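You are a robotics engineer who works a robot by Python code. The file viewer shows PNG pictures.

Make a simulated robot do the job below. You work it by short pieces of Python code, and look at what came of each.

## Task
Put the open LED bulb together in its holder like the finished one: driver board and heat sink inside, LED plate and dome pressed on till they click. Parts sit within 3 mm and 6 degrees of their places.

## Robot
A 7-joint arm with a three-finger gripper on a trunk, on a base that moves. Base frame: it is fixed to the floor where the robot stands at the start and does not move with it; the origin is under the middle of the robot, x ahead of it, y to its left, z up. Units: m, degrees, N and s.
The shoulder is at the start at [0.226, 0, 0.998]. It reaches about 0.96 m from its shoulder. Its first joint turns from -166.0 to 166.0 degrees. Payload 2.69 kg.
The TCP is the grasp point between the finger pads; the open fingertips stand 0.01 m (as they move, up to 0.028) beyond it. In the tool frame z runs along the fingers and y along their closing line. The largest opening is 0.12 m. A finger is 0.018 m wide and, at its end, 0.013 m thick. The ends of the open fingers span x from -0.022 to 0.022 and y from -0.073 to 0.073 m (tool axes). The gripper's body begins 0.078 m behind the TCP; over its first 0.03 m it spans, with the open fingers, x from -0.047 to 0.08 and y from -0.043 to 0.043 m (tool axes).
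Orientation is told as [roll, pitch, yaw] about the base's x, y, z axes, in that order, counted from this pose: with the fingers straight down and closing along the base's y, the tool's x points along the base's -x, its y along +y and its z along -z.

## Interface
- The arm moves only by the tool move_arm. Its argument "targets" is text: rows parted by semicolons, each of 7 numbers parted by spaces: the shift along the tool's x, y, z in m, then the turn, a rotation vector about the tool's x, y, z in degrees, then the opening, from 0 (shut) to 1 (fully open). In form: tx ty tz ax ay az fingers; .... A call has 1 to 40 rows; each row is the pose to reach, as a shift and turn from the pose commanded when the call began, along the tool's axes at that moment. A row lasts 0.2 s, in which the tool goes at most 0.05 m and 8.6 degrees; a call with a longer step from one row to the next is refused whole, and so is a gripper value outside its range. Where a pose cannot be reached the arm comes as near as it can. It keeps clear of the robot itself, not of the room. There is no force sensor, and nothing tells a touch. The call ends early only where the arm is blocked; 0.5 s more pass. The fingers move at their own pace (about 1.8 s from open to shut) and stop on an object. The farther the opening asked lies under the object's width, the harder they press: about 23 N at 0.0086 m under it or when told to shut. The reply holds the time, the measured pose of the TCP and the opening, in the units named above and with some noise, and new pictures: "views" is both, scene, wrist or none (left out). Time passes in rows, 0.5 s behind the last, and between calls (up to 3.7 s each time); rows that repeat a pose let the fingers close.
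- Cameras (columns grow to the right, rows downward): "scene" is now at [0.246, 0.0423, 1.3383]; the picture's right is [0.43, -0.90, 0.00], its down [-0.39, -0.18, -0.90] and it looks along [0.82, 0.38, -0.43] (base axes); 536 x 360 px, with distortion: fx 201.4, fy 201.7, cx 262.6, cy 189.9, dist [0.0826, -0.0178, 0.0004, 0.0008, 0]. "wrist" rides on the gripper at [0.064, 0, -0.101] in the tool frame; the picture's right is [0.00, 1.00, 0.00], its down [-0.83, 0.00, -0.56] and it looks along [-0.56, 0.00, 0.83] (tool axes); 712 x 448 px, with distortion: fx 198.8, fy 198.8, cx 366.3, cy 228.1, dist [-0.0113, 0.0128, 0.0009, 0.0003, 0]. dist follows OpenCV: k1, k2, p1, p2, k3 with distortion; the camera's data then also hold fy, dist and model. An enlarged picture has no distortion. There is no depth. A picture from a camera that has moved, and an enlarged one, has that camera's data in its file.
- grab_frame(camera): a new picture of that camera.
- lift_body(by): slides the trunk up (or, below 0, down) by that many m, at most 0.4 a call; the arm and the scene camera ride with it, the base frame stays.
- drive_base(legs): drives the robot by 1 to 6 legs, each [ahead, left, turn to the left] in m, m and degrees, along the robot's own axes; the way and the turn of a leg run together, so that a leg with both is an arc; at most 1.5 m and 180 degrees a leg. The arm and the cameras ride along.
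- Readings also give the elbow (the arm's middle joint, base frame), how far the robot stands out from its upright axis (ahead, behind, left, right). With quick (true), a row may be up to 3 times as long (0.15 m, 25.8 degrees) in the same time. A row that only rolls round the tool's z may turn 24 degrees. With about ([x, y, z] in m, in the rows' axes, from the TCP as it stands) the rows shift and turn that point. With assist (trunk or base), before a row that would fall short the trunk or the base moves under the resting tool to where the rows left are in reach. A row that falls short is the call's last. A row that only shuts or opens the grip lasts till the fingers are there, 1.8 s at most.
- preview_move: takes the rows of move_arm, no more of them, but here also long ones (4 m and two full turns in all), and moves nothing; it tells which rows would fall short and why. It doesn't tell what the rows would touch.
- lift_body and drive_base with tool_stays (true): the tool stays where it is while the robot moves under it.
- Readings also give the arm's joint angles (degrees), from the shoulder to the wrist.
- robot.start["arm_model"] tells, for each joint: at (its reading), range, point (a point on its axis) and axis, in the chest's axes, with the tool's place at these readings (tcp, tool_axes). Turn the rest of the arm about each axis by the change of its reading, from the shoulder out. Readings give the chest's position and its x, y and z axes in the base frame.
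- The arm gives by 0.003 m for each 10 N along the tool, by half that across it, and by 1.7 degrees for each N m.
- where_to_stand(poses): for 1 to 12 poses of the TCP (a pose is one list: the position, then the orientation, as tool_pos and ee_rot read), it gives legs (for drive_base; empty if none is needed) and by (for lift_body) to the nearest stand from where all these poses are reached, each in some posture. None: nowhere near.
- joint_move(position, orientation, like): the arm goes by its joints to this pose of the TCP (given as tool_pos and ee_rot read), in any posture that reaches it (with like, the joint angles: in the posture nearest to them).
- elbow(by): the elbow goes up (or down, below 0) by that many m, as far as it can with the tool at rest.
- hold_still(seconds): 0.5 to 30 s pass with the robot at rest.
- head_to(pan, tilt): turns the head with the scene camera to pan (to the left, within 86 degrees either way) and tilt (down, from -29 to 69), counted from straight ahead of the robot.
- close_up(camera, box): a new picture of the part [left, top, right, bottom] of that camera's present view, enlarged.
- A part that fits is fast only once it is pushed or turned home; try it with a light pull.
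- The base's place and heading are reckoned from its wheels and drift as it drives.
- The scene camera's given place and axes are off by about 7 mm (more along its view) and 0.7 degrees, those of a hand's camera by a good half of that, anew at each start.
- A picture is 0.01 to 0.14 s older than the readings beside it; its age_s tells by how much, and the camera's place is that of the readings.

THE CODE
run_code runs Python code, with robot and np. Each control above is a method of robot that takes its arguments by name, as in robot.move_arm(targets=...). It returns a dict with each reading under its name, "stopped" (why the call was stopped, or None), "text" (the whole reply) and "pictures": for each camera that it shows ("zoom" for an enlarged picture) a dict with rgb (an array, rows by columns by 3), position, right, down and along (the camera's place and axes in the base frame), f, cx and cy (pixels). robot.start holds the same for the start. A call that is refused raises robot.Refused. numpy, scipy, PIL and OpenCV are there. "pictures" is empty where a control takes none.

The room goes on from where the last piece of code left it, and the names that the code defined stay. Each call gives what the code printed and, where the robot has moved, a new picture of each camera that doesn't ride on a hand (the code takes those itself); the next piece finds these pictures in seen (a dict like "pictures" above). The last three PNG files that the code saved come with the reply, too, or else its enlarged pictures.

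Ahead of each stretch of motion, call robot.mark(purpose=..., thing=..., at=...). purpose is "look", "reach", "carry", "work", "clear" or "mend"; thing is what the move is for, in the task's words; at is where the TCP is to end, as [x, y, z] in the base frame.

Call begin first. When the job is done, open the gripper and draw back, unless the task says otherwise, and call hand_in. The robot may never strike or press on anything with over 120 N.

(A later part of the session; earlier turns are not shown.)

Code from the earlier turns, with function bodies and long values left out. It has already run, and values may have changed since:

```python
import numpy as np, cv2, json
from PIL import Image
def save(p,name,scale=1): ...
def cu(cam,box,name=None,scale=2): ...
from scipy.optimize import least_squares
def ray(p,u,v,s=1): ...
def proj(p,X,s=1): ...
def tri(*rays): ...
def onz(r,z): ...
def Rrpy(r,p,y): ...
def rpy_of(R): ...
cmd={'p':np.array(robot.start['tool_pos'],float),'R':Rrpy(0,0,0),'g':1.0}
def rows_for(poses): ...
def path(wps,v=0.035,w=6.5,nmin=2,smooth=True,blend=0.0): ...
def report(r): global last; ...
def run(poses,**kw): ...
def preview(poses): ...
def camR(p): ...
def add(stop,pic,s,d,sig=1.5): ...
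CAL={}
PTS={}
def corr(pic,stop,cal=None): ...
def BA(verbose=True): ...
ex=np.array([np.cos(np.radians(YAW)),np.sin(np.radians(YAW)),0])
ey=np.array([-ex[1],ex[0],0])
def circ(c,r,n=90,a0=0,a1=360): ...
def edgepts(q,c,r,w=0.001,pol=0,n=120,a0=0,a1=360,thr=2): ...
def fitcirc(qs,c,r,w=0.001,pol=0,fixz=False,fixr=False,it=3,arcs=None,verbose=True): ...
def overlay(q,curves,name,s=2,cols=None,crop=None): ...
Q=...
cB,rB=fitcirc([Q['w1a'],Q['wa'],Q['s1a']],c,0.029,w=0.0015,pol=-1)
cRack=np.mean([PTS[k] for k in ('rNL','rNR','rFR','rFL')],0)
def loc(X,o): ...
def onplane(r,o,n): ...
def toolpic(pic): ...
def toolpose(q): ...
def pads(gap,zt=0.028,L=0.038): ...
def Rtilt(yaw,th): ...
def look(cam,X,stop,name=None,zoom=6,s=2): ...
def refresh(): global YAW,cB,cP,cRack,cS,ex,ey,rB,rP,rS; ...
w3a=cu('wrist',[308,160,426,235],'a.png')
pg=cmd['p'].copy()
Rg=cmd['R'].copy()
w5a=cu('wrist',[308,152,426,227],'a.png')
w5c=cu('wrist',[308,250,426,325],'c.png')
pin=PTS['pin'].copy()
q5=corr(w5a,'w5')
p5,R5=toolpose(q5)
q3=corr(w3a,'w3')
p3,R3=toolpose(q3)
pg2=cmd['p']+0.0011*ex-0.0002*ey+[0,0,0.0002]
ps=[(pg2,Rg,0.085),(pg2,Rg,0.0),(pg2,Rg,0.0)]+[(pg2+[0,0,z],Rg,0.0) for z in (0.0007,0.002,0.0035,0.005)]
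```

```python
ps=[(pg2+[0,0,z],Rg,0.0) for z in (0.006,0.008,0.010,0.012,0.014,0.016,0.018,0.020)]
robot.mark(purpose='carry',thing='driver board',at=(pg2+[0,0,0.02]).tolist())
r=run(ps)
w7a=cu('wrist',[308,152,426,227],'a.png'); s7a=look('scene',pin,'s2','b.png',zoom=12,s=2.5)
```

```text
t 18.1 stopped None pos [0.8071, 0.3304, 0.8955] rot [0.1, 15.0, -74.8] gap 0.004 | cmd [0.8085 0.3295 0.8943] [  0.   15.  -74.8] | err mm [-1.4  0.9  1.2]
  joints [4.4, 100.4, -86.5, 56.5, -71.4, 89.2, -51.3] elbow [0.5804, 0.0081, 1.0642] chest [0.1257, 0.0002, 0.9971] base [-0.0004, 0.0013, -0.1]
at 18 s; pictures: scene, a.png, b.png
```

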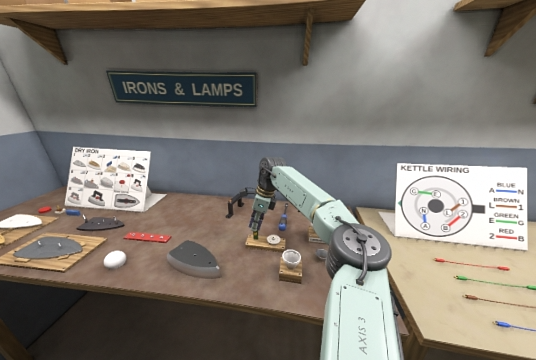

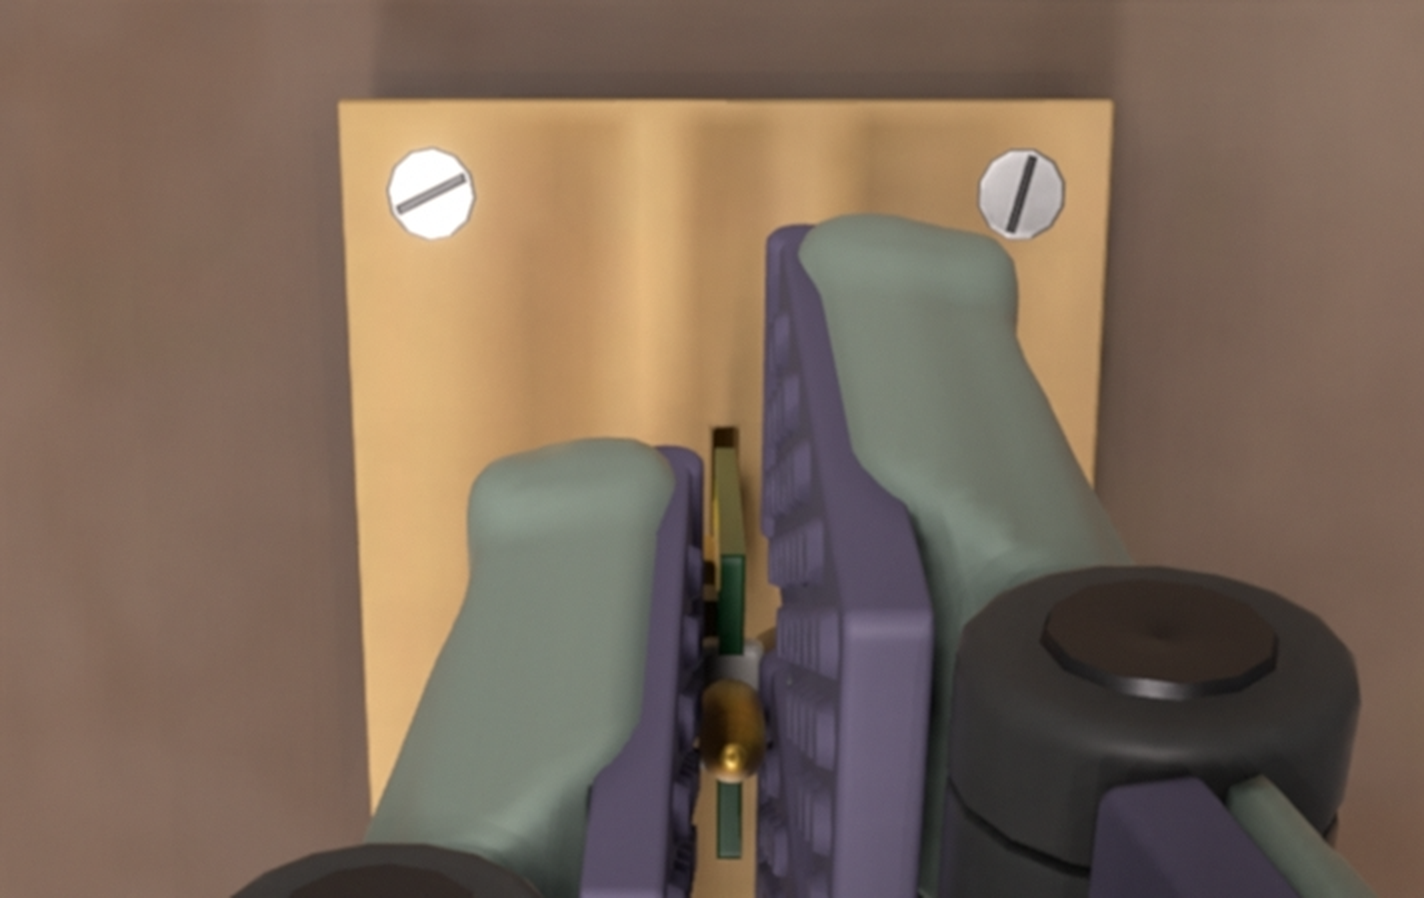

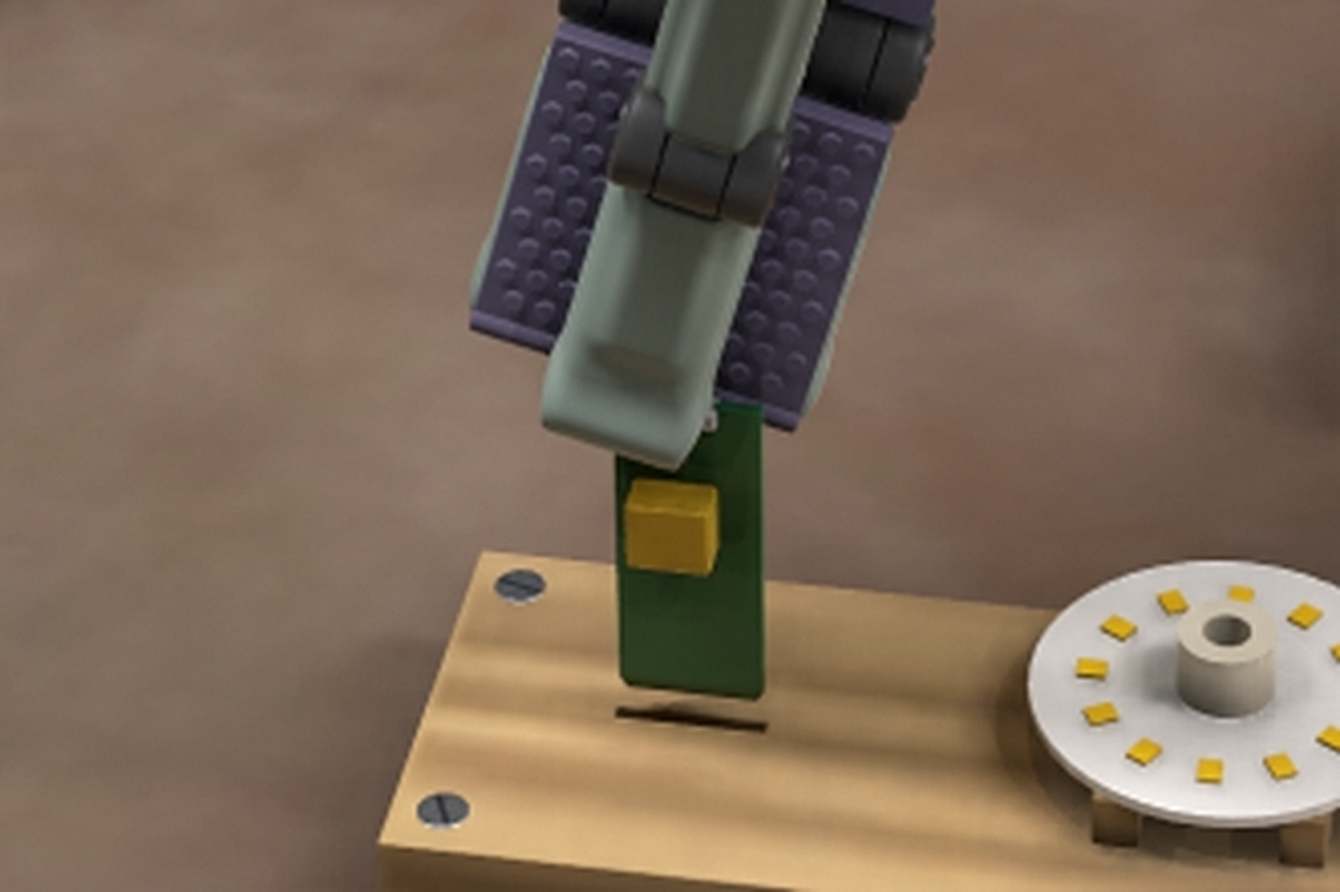

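```python
slotc=cRack+0.040*ey
sh=np.r_[cB[:2]-slotc[:2],0]; p0=cmd['p'].copy()
tgt=p0+sh+[0,0,0.058]
ps=path([(p0+0.06*sh+[0,0,0.04],None,None),(p0+0.45*sh+[0,0,0.072],None,None),(tgt+[0,0,0.007],None,None),(tgt,None,None)],v=0.02,blend=0.022)
for p,_,_ in ps: print((p-p0).round(3))
robot.mark(purpose='carry',thing='driver board',at=tgt.tolist())
r=run(ps)
w8a=cu('wrist',[308,150,426,225],'a.png'); s8a=look('scene',cB+[0,0,0.012],'s2','b.png',zoom=8,s=2.5)
w8c=cu('wrist',[425,90,543,165],'c.png')
```

```text
[-0.    -0.001  0.004]
[-0.002 -0.004  0.014]
[-0.004 -0.009  0.03 ]
[-0.01  -0.021  0.044]
[-0.017 -0.036  0.053]
[-0.025 -0.053  0.061]
[-0.033 -0.07   0.068]
[-0.042 -0.088  0.071]
[-0.051 -0.106  0.07 ]
[-0.059 -0.125  0.068]
[-0.068 -0.143  0.067]
[-0.075 -0.159  0.064]
[-0.079 -0.166  0.062]
[-0.079 -0.166  0.058]
t 21.2 stopped None pos [0.7289, 0.1629, 0.9544] rot [0.1, 15.0, -74.8] gap 0.004 | cmd [0.7294 0.1631 0.9523] [  0.   15.  -74.8] | err mm [-0.5 -0.2  2.1]
  joints [35.3, 103.8, -76.6, 89.9, -64.9, 92.5, -45.8] elbow [0.5308, -0.1735, 1.0917] chest [0.1258, 0.0002, 0.9971] base [-0.0004, 0.0013, -0.1]
at 21 s; pictures: scene, a.png, b.png, c.png
```

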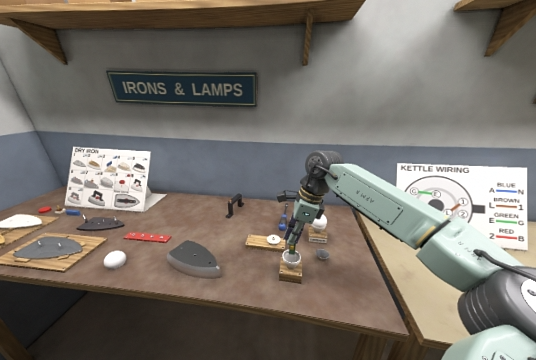

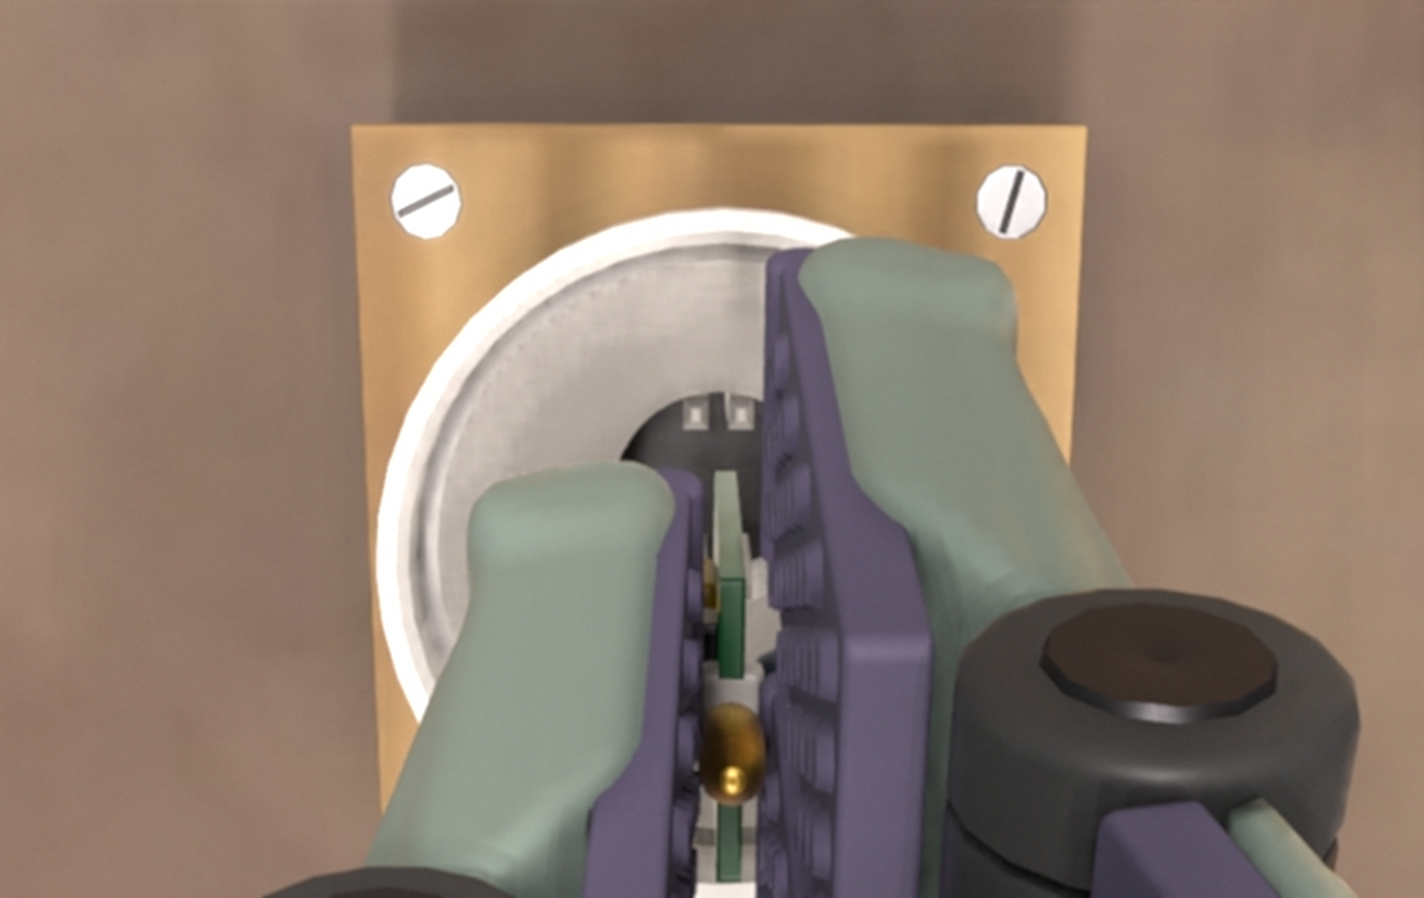

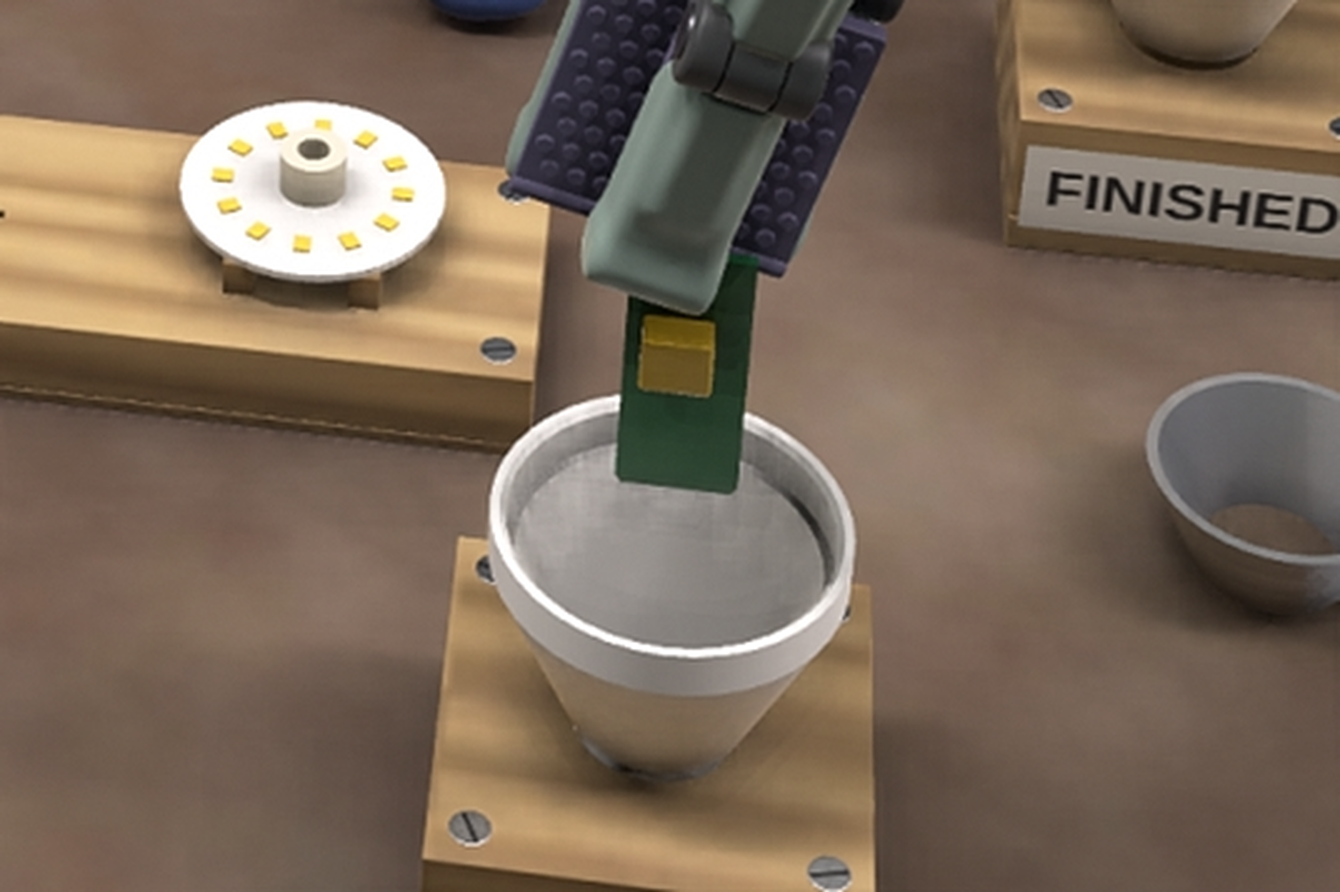

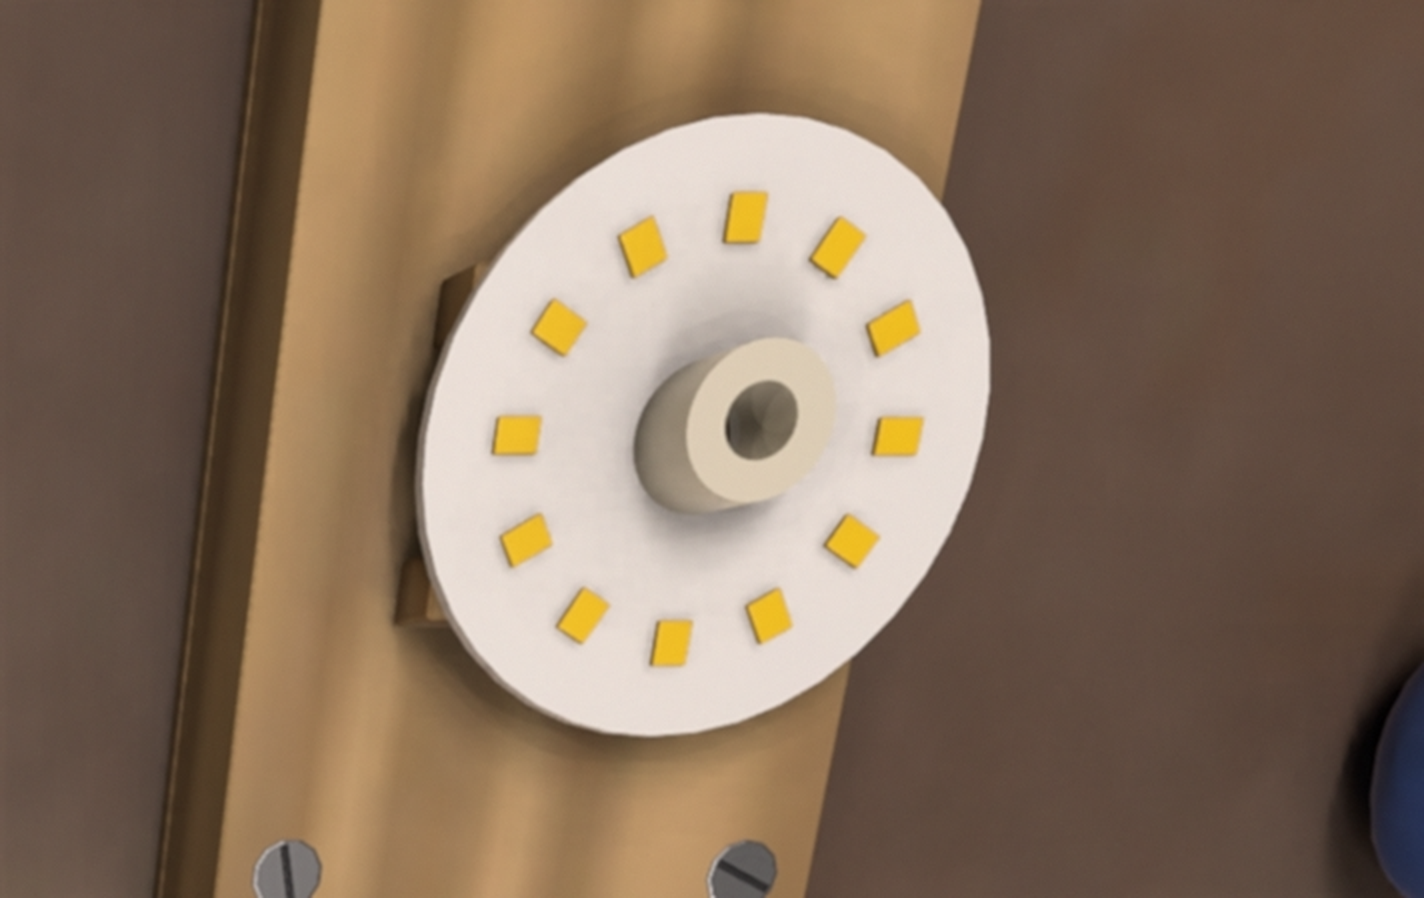

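```python
add('w8',w8a,2,dict(hNL=(426,201),hFL=(1011,202),cNL=(351,125),cFL=(1087,126)))
add('w8',w8c,2,dict(sNR=(287,875),sFR=(742,875),hub=(762,420)))
add('s8',s8a,2.5,dict(hNL=(469,827),hNR=(828,873),cFL=(458,538),cFR=(870,586),sNR=(498,350),hub=(313,149),cNL=(422,859)))
s=BA(False); refresh()
q8=corr(w8a,'w8'); q8s=corr(s8a,'s8'); p8,R8=toolpose(q8); print('tool',p8,rpy_of(R8),'offset',(p8-cmd['p'])*1000)
X,e=tri(ray(q8,726,472,2),ray(q8s,616,479,2.5)); print('bottom L',loc(X,cB),e*1000); zb_=X[2]
X,e=tri(ray(q8,729,880,2),ray(q8s,757,259,2.5)); print('top R',loc(X,cB),e*1000); zt_=X[2]
print('top L',loc(onz(ray(q8,732,579,2),zt_),cB),'pin',loc(onz(ray(q8,732,782,2),zt_+0.0114),cB))
for uv in ((616,479),(738,490),(757,259),(628,297)): print(uv,loc(onplane(ray(q8s,*uv,2.5),cB,ex),cB))
print('guides near',[loc(onz(ray(q8,*uv,2),0.830),cB) for uv in ((696,415),(741,415),(709,425),(727,425))])
q1=Q['w1a']
for a,b in (((696,415),(800,455)),((741,415),(800,503))):
    X,e=tri(ray(q8,*a,2),ray(q1,*b,2)); print('guide top',loc(X,cB),e*1000)
fitcirc([q8],cB,rB,pol=-1,fixz=True,arcs=[(90+15,220+15)])
for nm,pt in dict(A22=[.022,.002,.0258],A22b=[.022,.015,.0258],B22=[-.022,.002,.0258],B22b=[-.022,.015,.0258],tip=[-.0075,0,.0258]).items(): print(nm,loc(p8+R8@pt,cB))
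```

```text
c [0.7314 0.1629 0.8706] r mm 28.74 n [119, 119, 120] med res 0.07
yaw 15.185793361093616 holder [0.7314 0.1629 0.8283]
tool [0.7308 0.1631 0.95  ] [  0.4206  14.8313 -74.6416] offset [ 1.363   0.0526 -2.3036]
bottom L [ -0.01   9.07 877.73] 0.10978151254699854
top R [ -0.47  -9.66 924.81] 0.16396738929342958
top L [ -0.41   9.36 924.81] pin [ -0.57  -0.07 936.21]
(616, 479) [  0.     8.97 877.75]
(738, 490) [  0.   -10.09 878.35]
(757, 259) [ -0.    -9.83 924.5 ]
(628, 297) [  0.     9.14 914.48]
guides near [array([ -2.19,   8.1 , 830.  ]), array([  2.21,   8.1 , 830.  ]), array([ -0.92,   7.14, 830.  ]), array([  0.84,   7.14, 830.  ])]
guide top [ -2.2    8.35 832.17] 0.00443971263723503
guide top [  2.1    8.37 831.94] 0.07679321136686242
c [0.7314 0.1629 0.8706] r mm 28.77 n [107] med res 0.023
A22 [  1.56  28.28 930.68]
A22b [ 14.56  28.3  930.77]
B22 [  1.69 -14.25 919.42]
B22b [ 14.69 -14.23 919.51]
tip [ -0.35  -0.23 923.12]
at 21 s; pictures: none, as the robot has not moved
```

```python
p0=cmd['p'].copy(); tgt=p0+0.00045*ey+0.0001*ex+[0,0,-0.042]
ps=path([(tgt,None,None)],v=0.009)
robot.mark(purpose='carry',thing='driver board',at=tgt.tolist())
r=run(ps)
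w9a=cu('wrist',[308,150,426,225],'a.png'); s9a=look('scene',cB+[0,0,0.0],'s2','b.png',zoom=10,s=2.5)
```

```text
t 22.9 stopped None pos [0.7291, 0.1641, 0.9111] rot [0.1, 15.0, -74.8] gap 0.004 | cmd [0.7294 0.1635 0.9103] [  0.   15.  -74.8] | err mm [-0.3  0.6  0.8]
  joints [36.1, 101.5, -80.2, 92.7, -67.2, 88.5, -45.8] elbow [0.5305, -0.1799, 1.076] chest [0.126, -0.0001, 0.9977] base [-0.0004, 0.0013, -0.1]
at 23 s; pictures: scene, a.png, b.png
```

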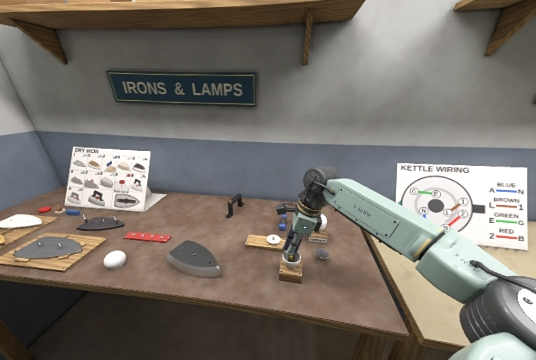

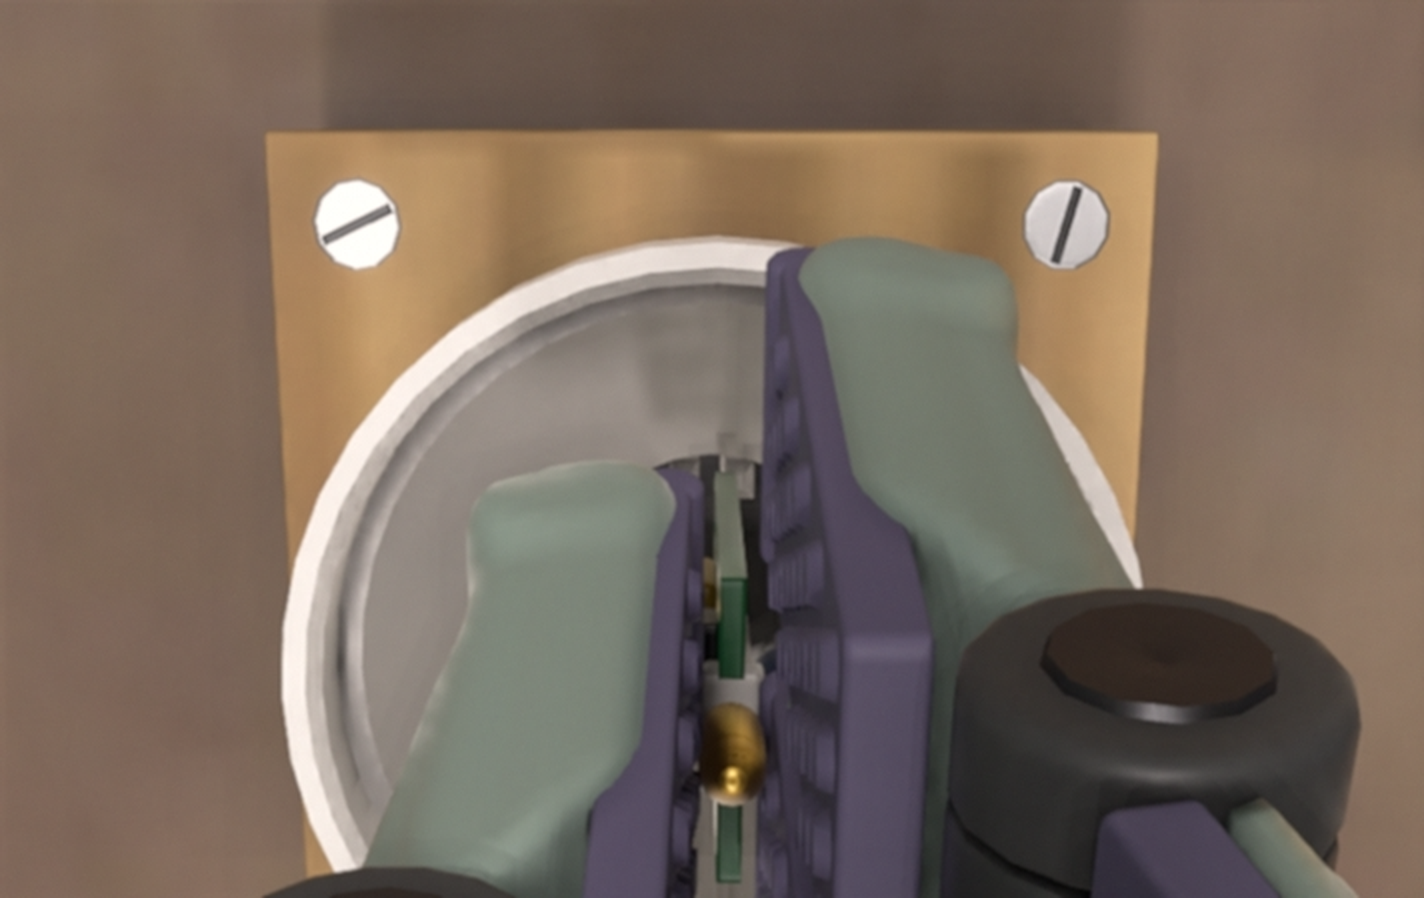

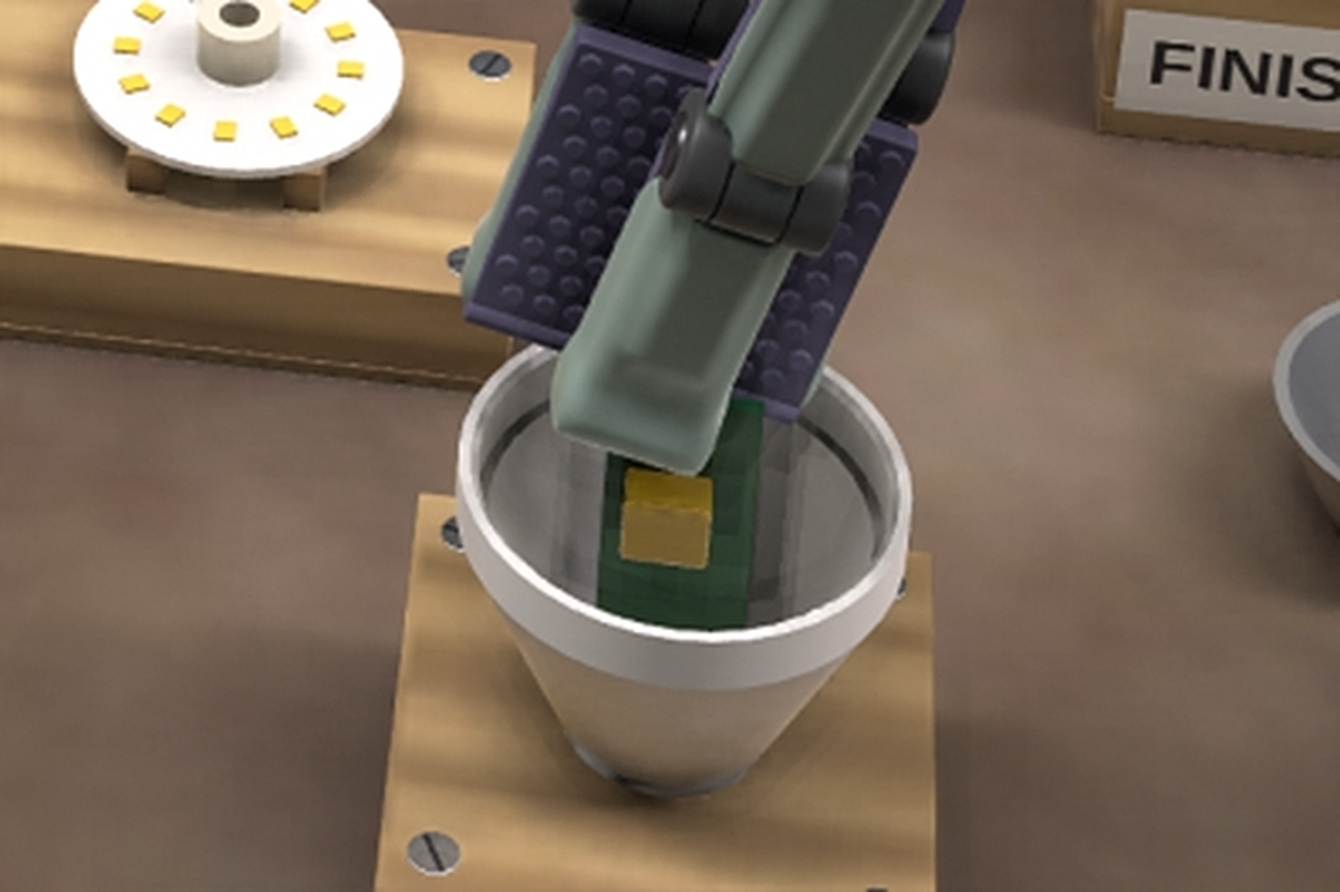

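```python
def pnp(obs,stop,prior_from=None):
    """quick pose fix of one stop against the known points; obs: list of (pic,s,{name:(u,v)})"""
    def res(e):
        cal=dict(CAL); cal[stop]=e; r=[]
        for pic,s,d in obs:
            r.append(((proj(corr(pic,stop,cal),np.array([PTS[k] for k in d]),s)-np.array(list(d.values())))/1.2).ravel())
        r.append(e/(np.r_[[.0007]*3,[np.radians(.1)]*3] if stop[0]=='w' else np.r_[[.0005]*3,[np.radians(.04)]*3]))
        return np.concatenate(r)
    s=least_squares(res,np.zeros(6),x_scale=1e-3); CAL[stop]=s.x
    print(stop,(s.x[:3]*1000).round(2),np.degrees(s.x[3:]).round(2),'max res',np.abs(s.fun).max().round(2))
pnp([(w9a,2,dict(hNL=(357,224),hFL=(1066,224),cNL=(265,133),cFL=(1159,133)))],'w9')
q9=corr(w9a,'w9'); p9,R9=toolpose(q9); print('tool',p9,rpy_of(R9),'offset',(p9-cmd['p'])*1000)
c9,_=fitcirc([q9],cB,rB,pol=-1,fixz=True,fixr=True,arcs=[(90+15,220+15)])
zb9=zb_+p9[2]-p8[2]; zt9=zt_+p9[2]-p8[2]
print('bottom L',loc(onz(ray(q9,726,472,2),zb9),cB),'top L',loc(onz(ray(q9,732,579,2),zt9),cB),'top R',loc(onz(ray(q9,729,880,2),zt9),cB))
for nm,pt in dict(A22=[.022,.002,.0258],tip=[-.0075,0,.0258]).items(): print(nm,loc(p9+R9@pt,cB))
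Image.fromarray(cv2.resize(w9a['rgb'][205:290,320:410],None,fx=9,fy=9,interpolation=cv2.INTER_CUBIC)).save('a.png')
```

```text
w9 [ 0.12 -0.27 -0.62] [0.03 0.01 0.  ] max res 0.88
tool [0.7318 0.164  0.908 ] [  0.33    14.7528 -74.7348] offset [ 2.3725  0.4547 -2.2416]
c [0.7315 0.163  0.8706] r mm 28.74 n [107] med res 0.045
bottom L [  1.06   9.66 835.79] top L [  0.74   9.9  882.88] top R [  0.63  -8.96 882.88]
A22 [  2.75  28.83 888.7 ]
tip [  0.79   0.3  881.18]
at 23 s; pictures: a.png
```

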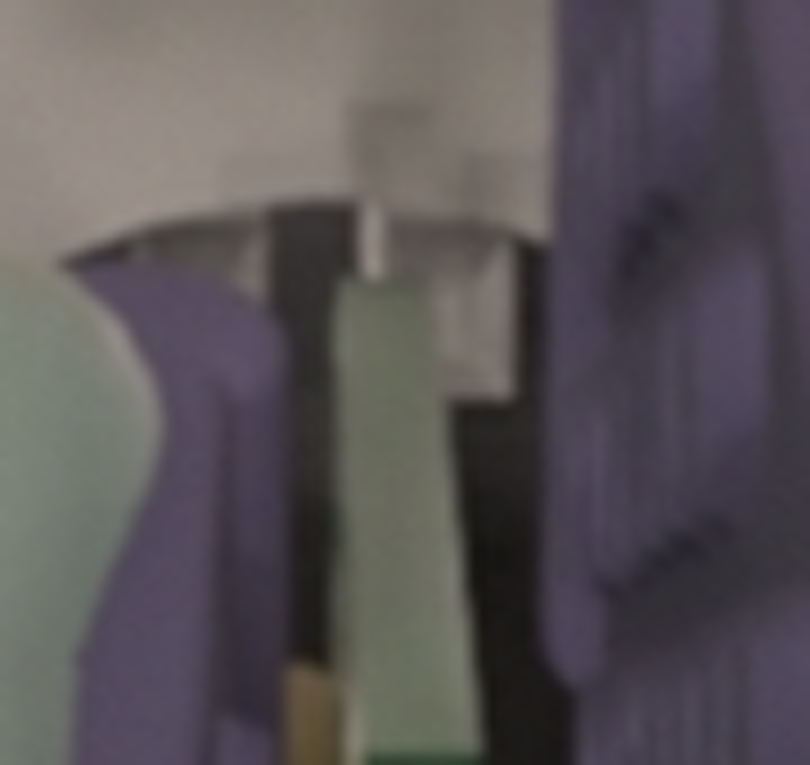

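```python
p0=cmd['p'].copy(); d=-0.001*ex-0.0002*ey
ps=[(p0+d*0.7+[0,0,-0.0005],Rg,0.0),(p0+d+[0,0,-0.0015],Rg,0.0),(p0+d+[0,0,-0.003],Rg,0.0)]
robot.mark(purpose='carry',thing='driver board',at=ps[-1][0].tolist())
r=run(ps)
w10a=cu('wrist',[308,150,426,225],'a.png')
Image.fromarray(cv2.resize(w10a['rgb'][205:290,320:410],None,fx=9,fy=9,interpolation=cv2.INTER_CUBIC)).save('b.png')
def rimoff(pic,stop='wX',arc=(105,235)):
    q=corr(pic,stop); c,_=fitcirc([q],cB,rB,w=0.0015,pol=-1,fixz=True,fixr=True,arcs=[arc],verbose=False); return q,c
q,c=rimoff(w10a); p_,R_=toolpose(q); print('tool rel body',loc(p_,c)); 
q,c=rimoff(w9a); p_,R_=toolpose(q); print('before',loc(p_,c))
```

```text
t 23.8 stopped None pos [0.7289, 0.1633, 0.9085] rot [0.1, 15.0, -74.8] gap 0.004 | cmd [0.7285 0.1631 0.9073] [  0.   15.  -74.8] | err mm [0.4 0.2 1.2]
  joints [36.3, 101.2, -80.4, 93.1, -67.4, 88.2, -45.7] elbow [0.5309, -0.1814, 1.0721] chest [0.126, -0.0001, 0.9977] base [-0.0004, 0.0013, -0.1]
tool rel body [ -0.71   0.67 904.42]
before [  0.48   0.86 907.56]
at 24 s; pictures: scene, a.png, b.png
```

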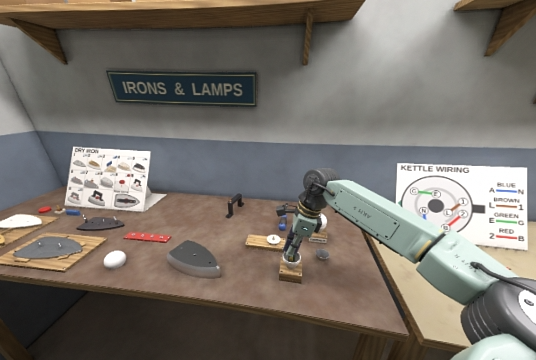

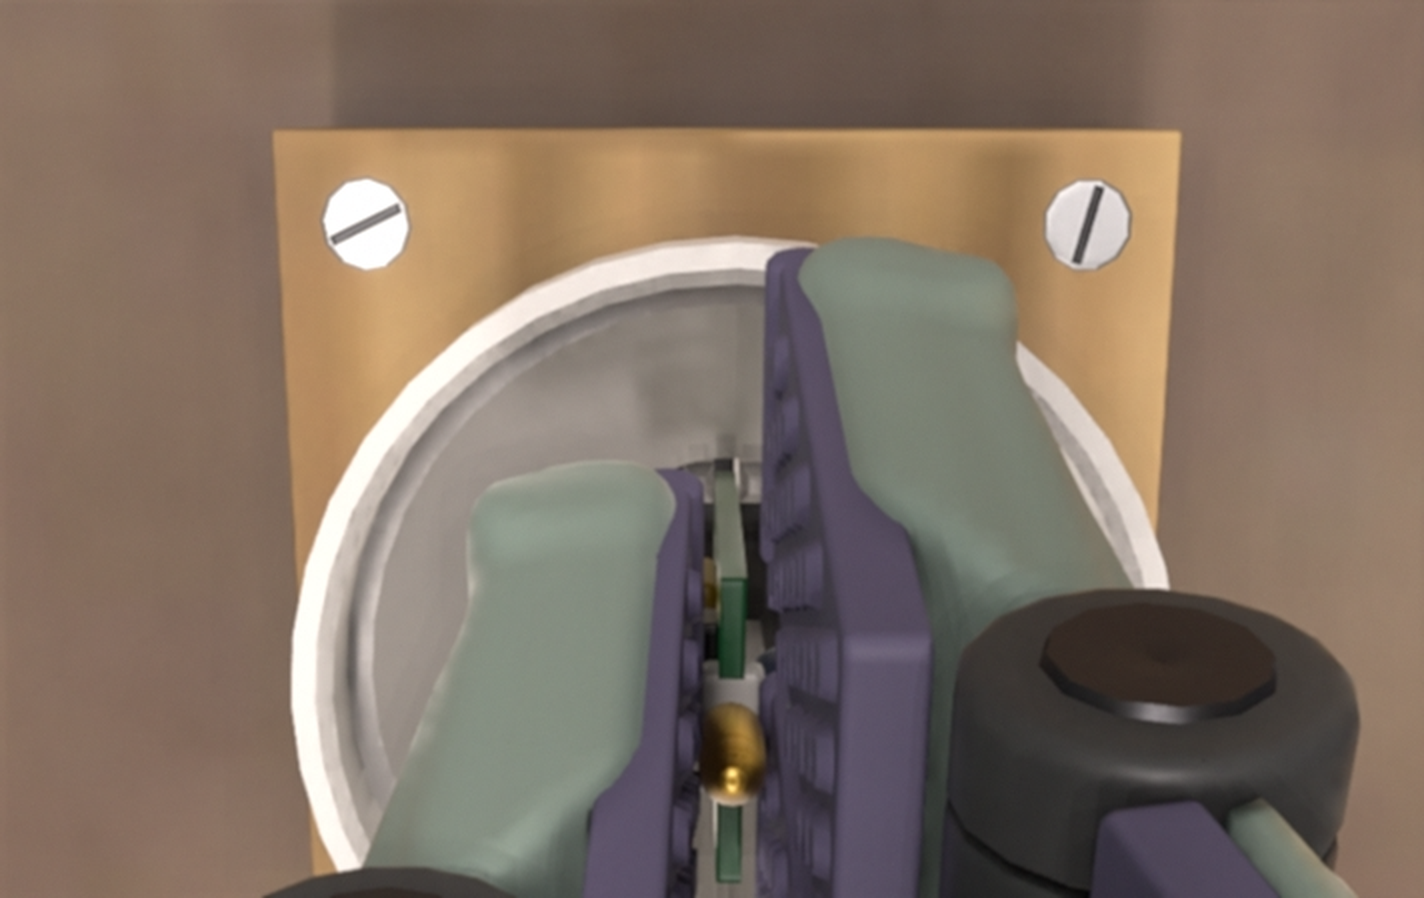

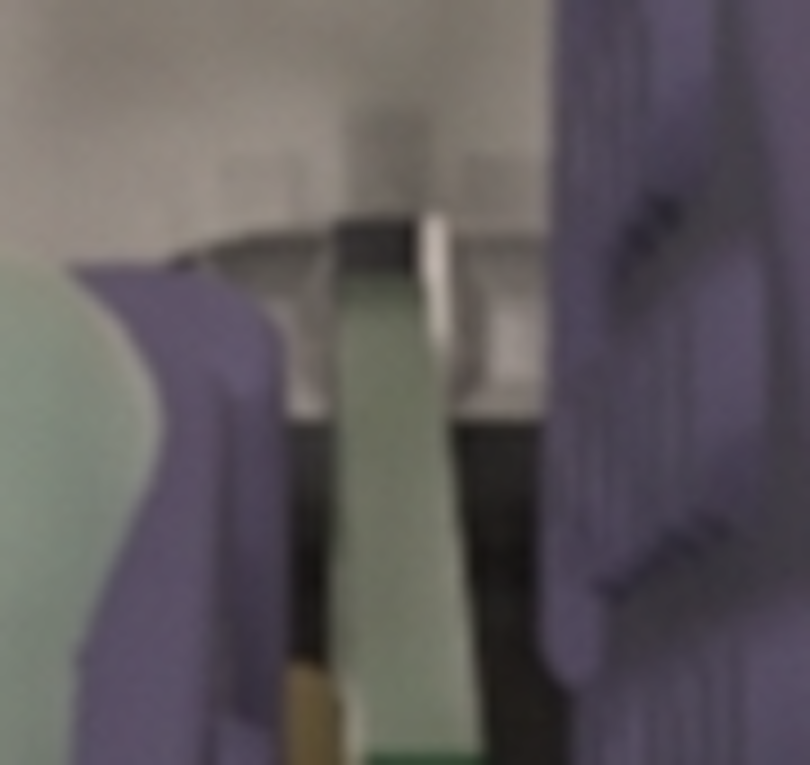

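```python
p0=cmd['p'].copy(); d=0.00015*ex
ps=[(p0+d*min(1,-z/0.004)+[0,0,z],Rg,0.0) for z in (-0.001,-0.0028,-0.005,-0.0072,-0.0094,-0.011)]
robot.mark(purpose='carry',thing='driver board',at=ps[-1][0].tolist())
r=run(ps)
w11a=cu('wrist',[308,150,426,225],'a.png'); s11a=look('scene',cB+[0,0,0.0],'s2','b.png',zoom=12,s=2.5)
q,c=rimoff(w11a); p_,R_=toolpose(q); print('tool rel body',loc(p_,c)); 
```

```text
t 25.3 stopped None pos [0.7293, 0.1638, 0.8975] rot [0.1, 15.0, -74.8] gap 0.004 | cmd [0.7286 0.1631 0.8963] [  0.   15.  -74.8] | err mm [0.7 0.7 1.2]
  joints [36.5, 100.4, -81.2, 93.7, -68.2, 87.4, -45.8] elbow [0.5316, -0.1809, 1.0686] chest [0.126, -0.0001, 0.9977] base [-0.0004, 0.0013, -0.1]
tool rel body [ -0.36   0.01 893.4 ]
at 25 s; pictures: scene, a.png, b.png
```

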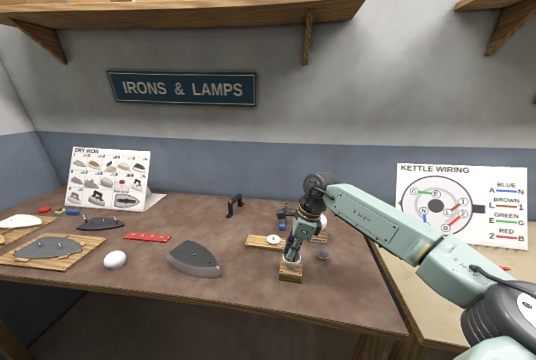

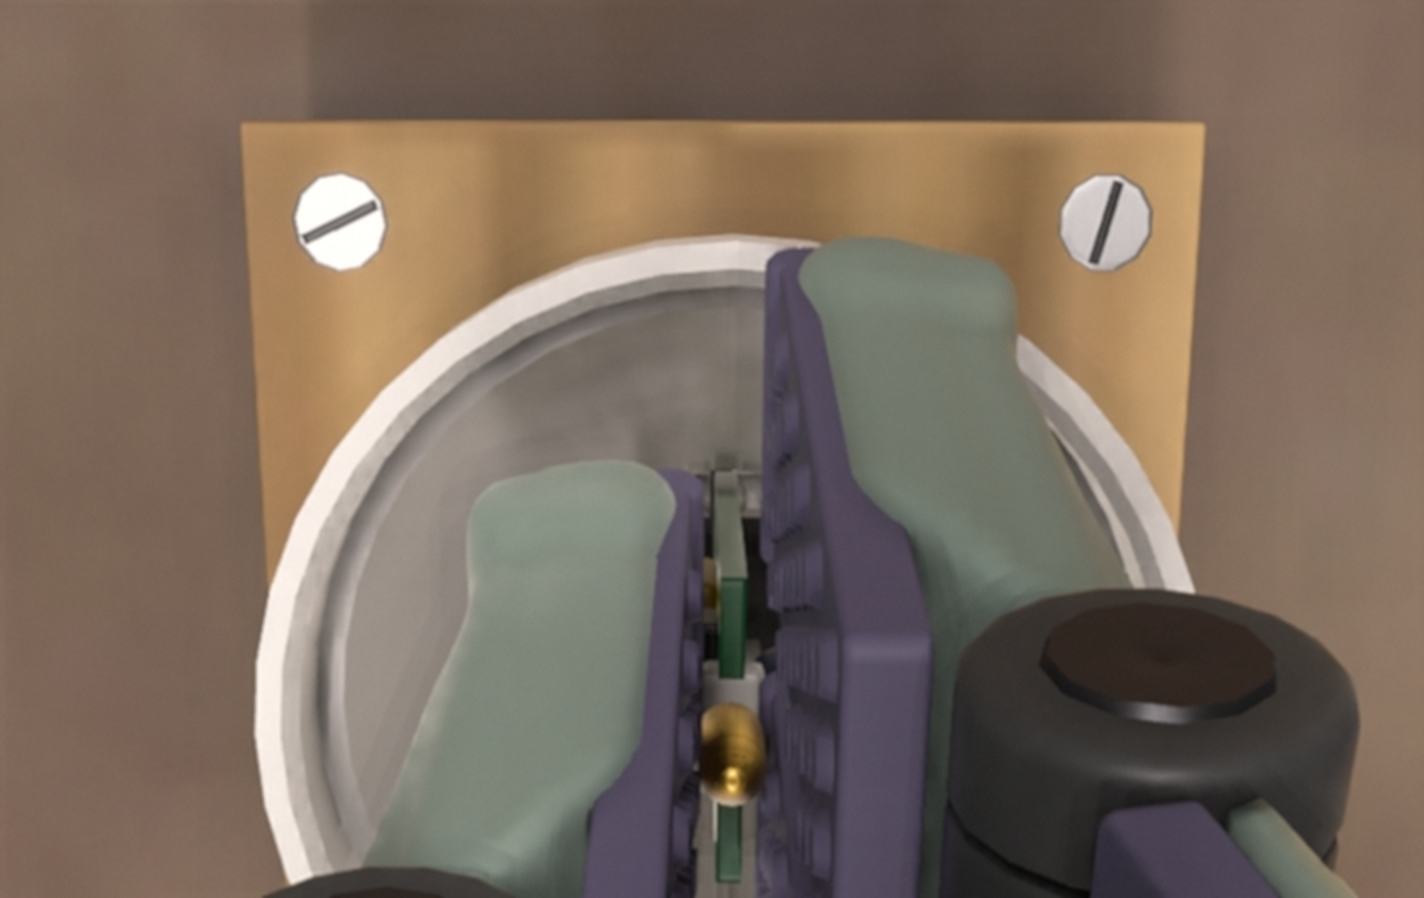

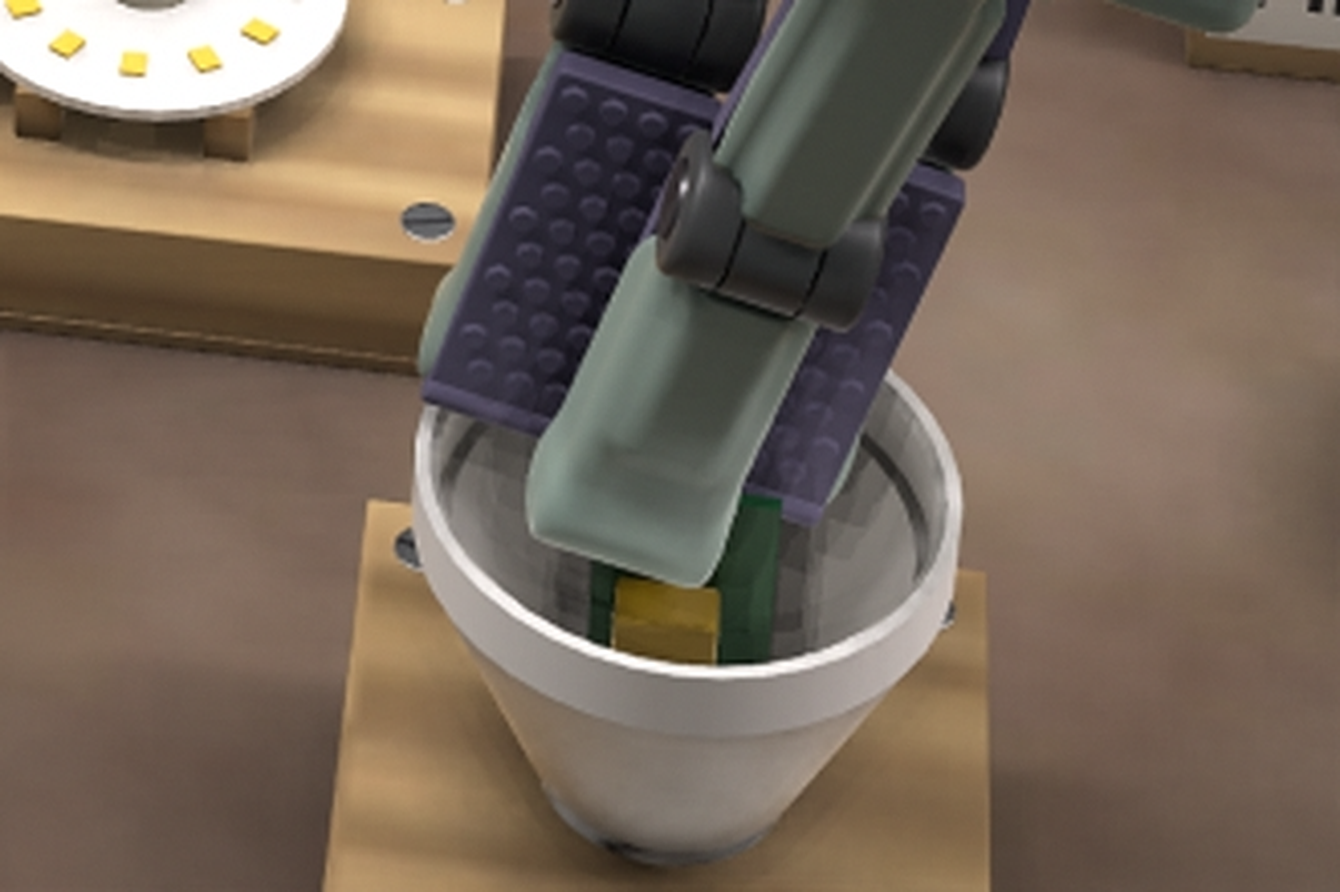

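```python
p0=cmd['p'].copy()
ps=[(p0,Rg,0.07),(p0,Rg,0.07)]+[(p0+[0,0,z],Rg,g) for z,g in ((0.003,0.07),(0.010,0.07),(0.020,0.12),(0.03,0.2))]
robot.mark(purpose='clear',thing='driver board',at=ps[-1][0].tolist())
r=run(ps)
w12a=cu('wrist',[308,150,426,225],'a.png'); s12a=look('scene',cB+[0,0,0.0],'s2','b.png',zoom=12,s=2.5)
```

```text
t 27.0 stopped None pos [0.7298, 0.1626, 0.9273] rot [0.1, 15.0, -74.8] gap 0.024 | cmd [0.7286 0.1631 0.9263] [  0.   15.  -74.8] | err mm [ 1.2 -0.5  1. ]
  joints [36.0, 102.6, -79.0, 91.9, -66.0, 89.8, -45.8] elbow [0.5297, -0.1769, 1.0809] chest [0.126, -0.0001, 0.9977] base [-0.0004, 0.0013, -0.1]
at 27 s; pictures: scene, a.png, b.png
```

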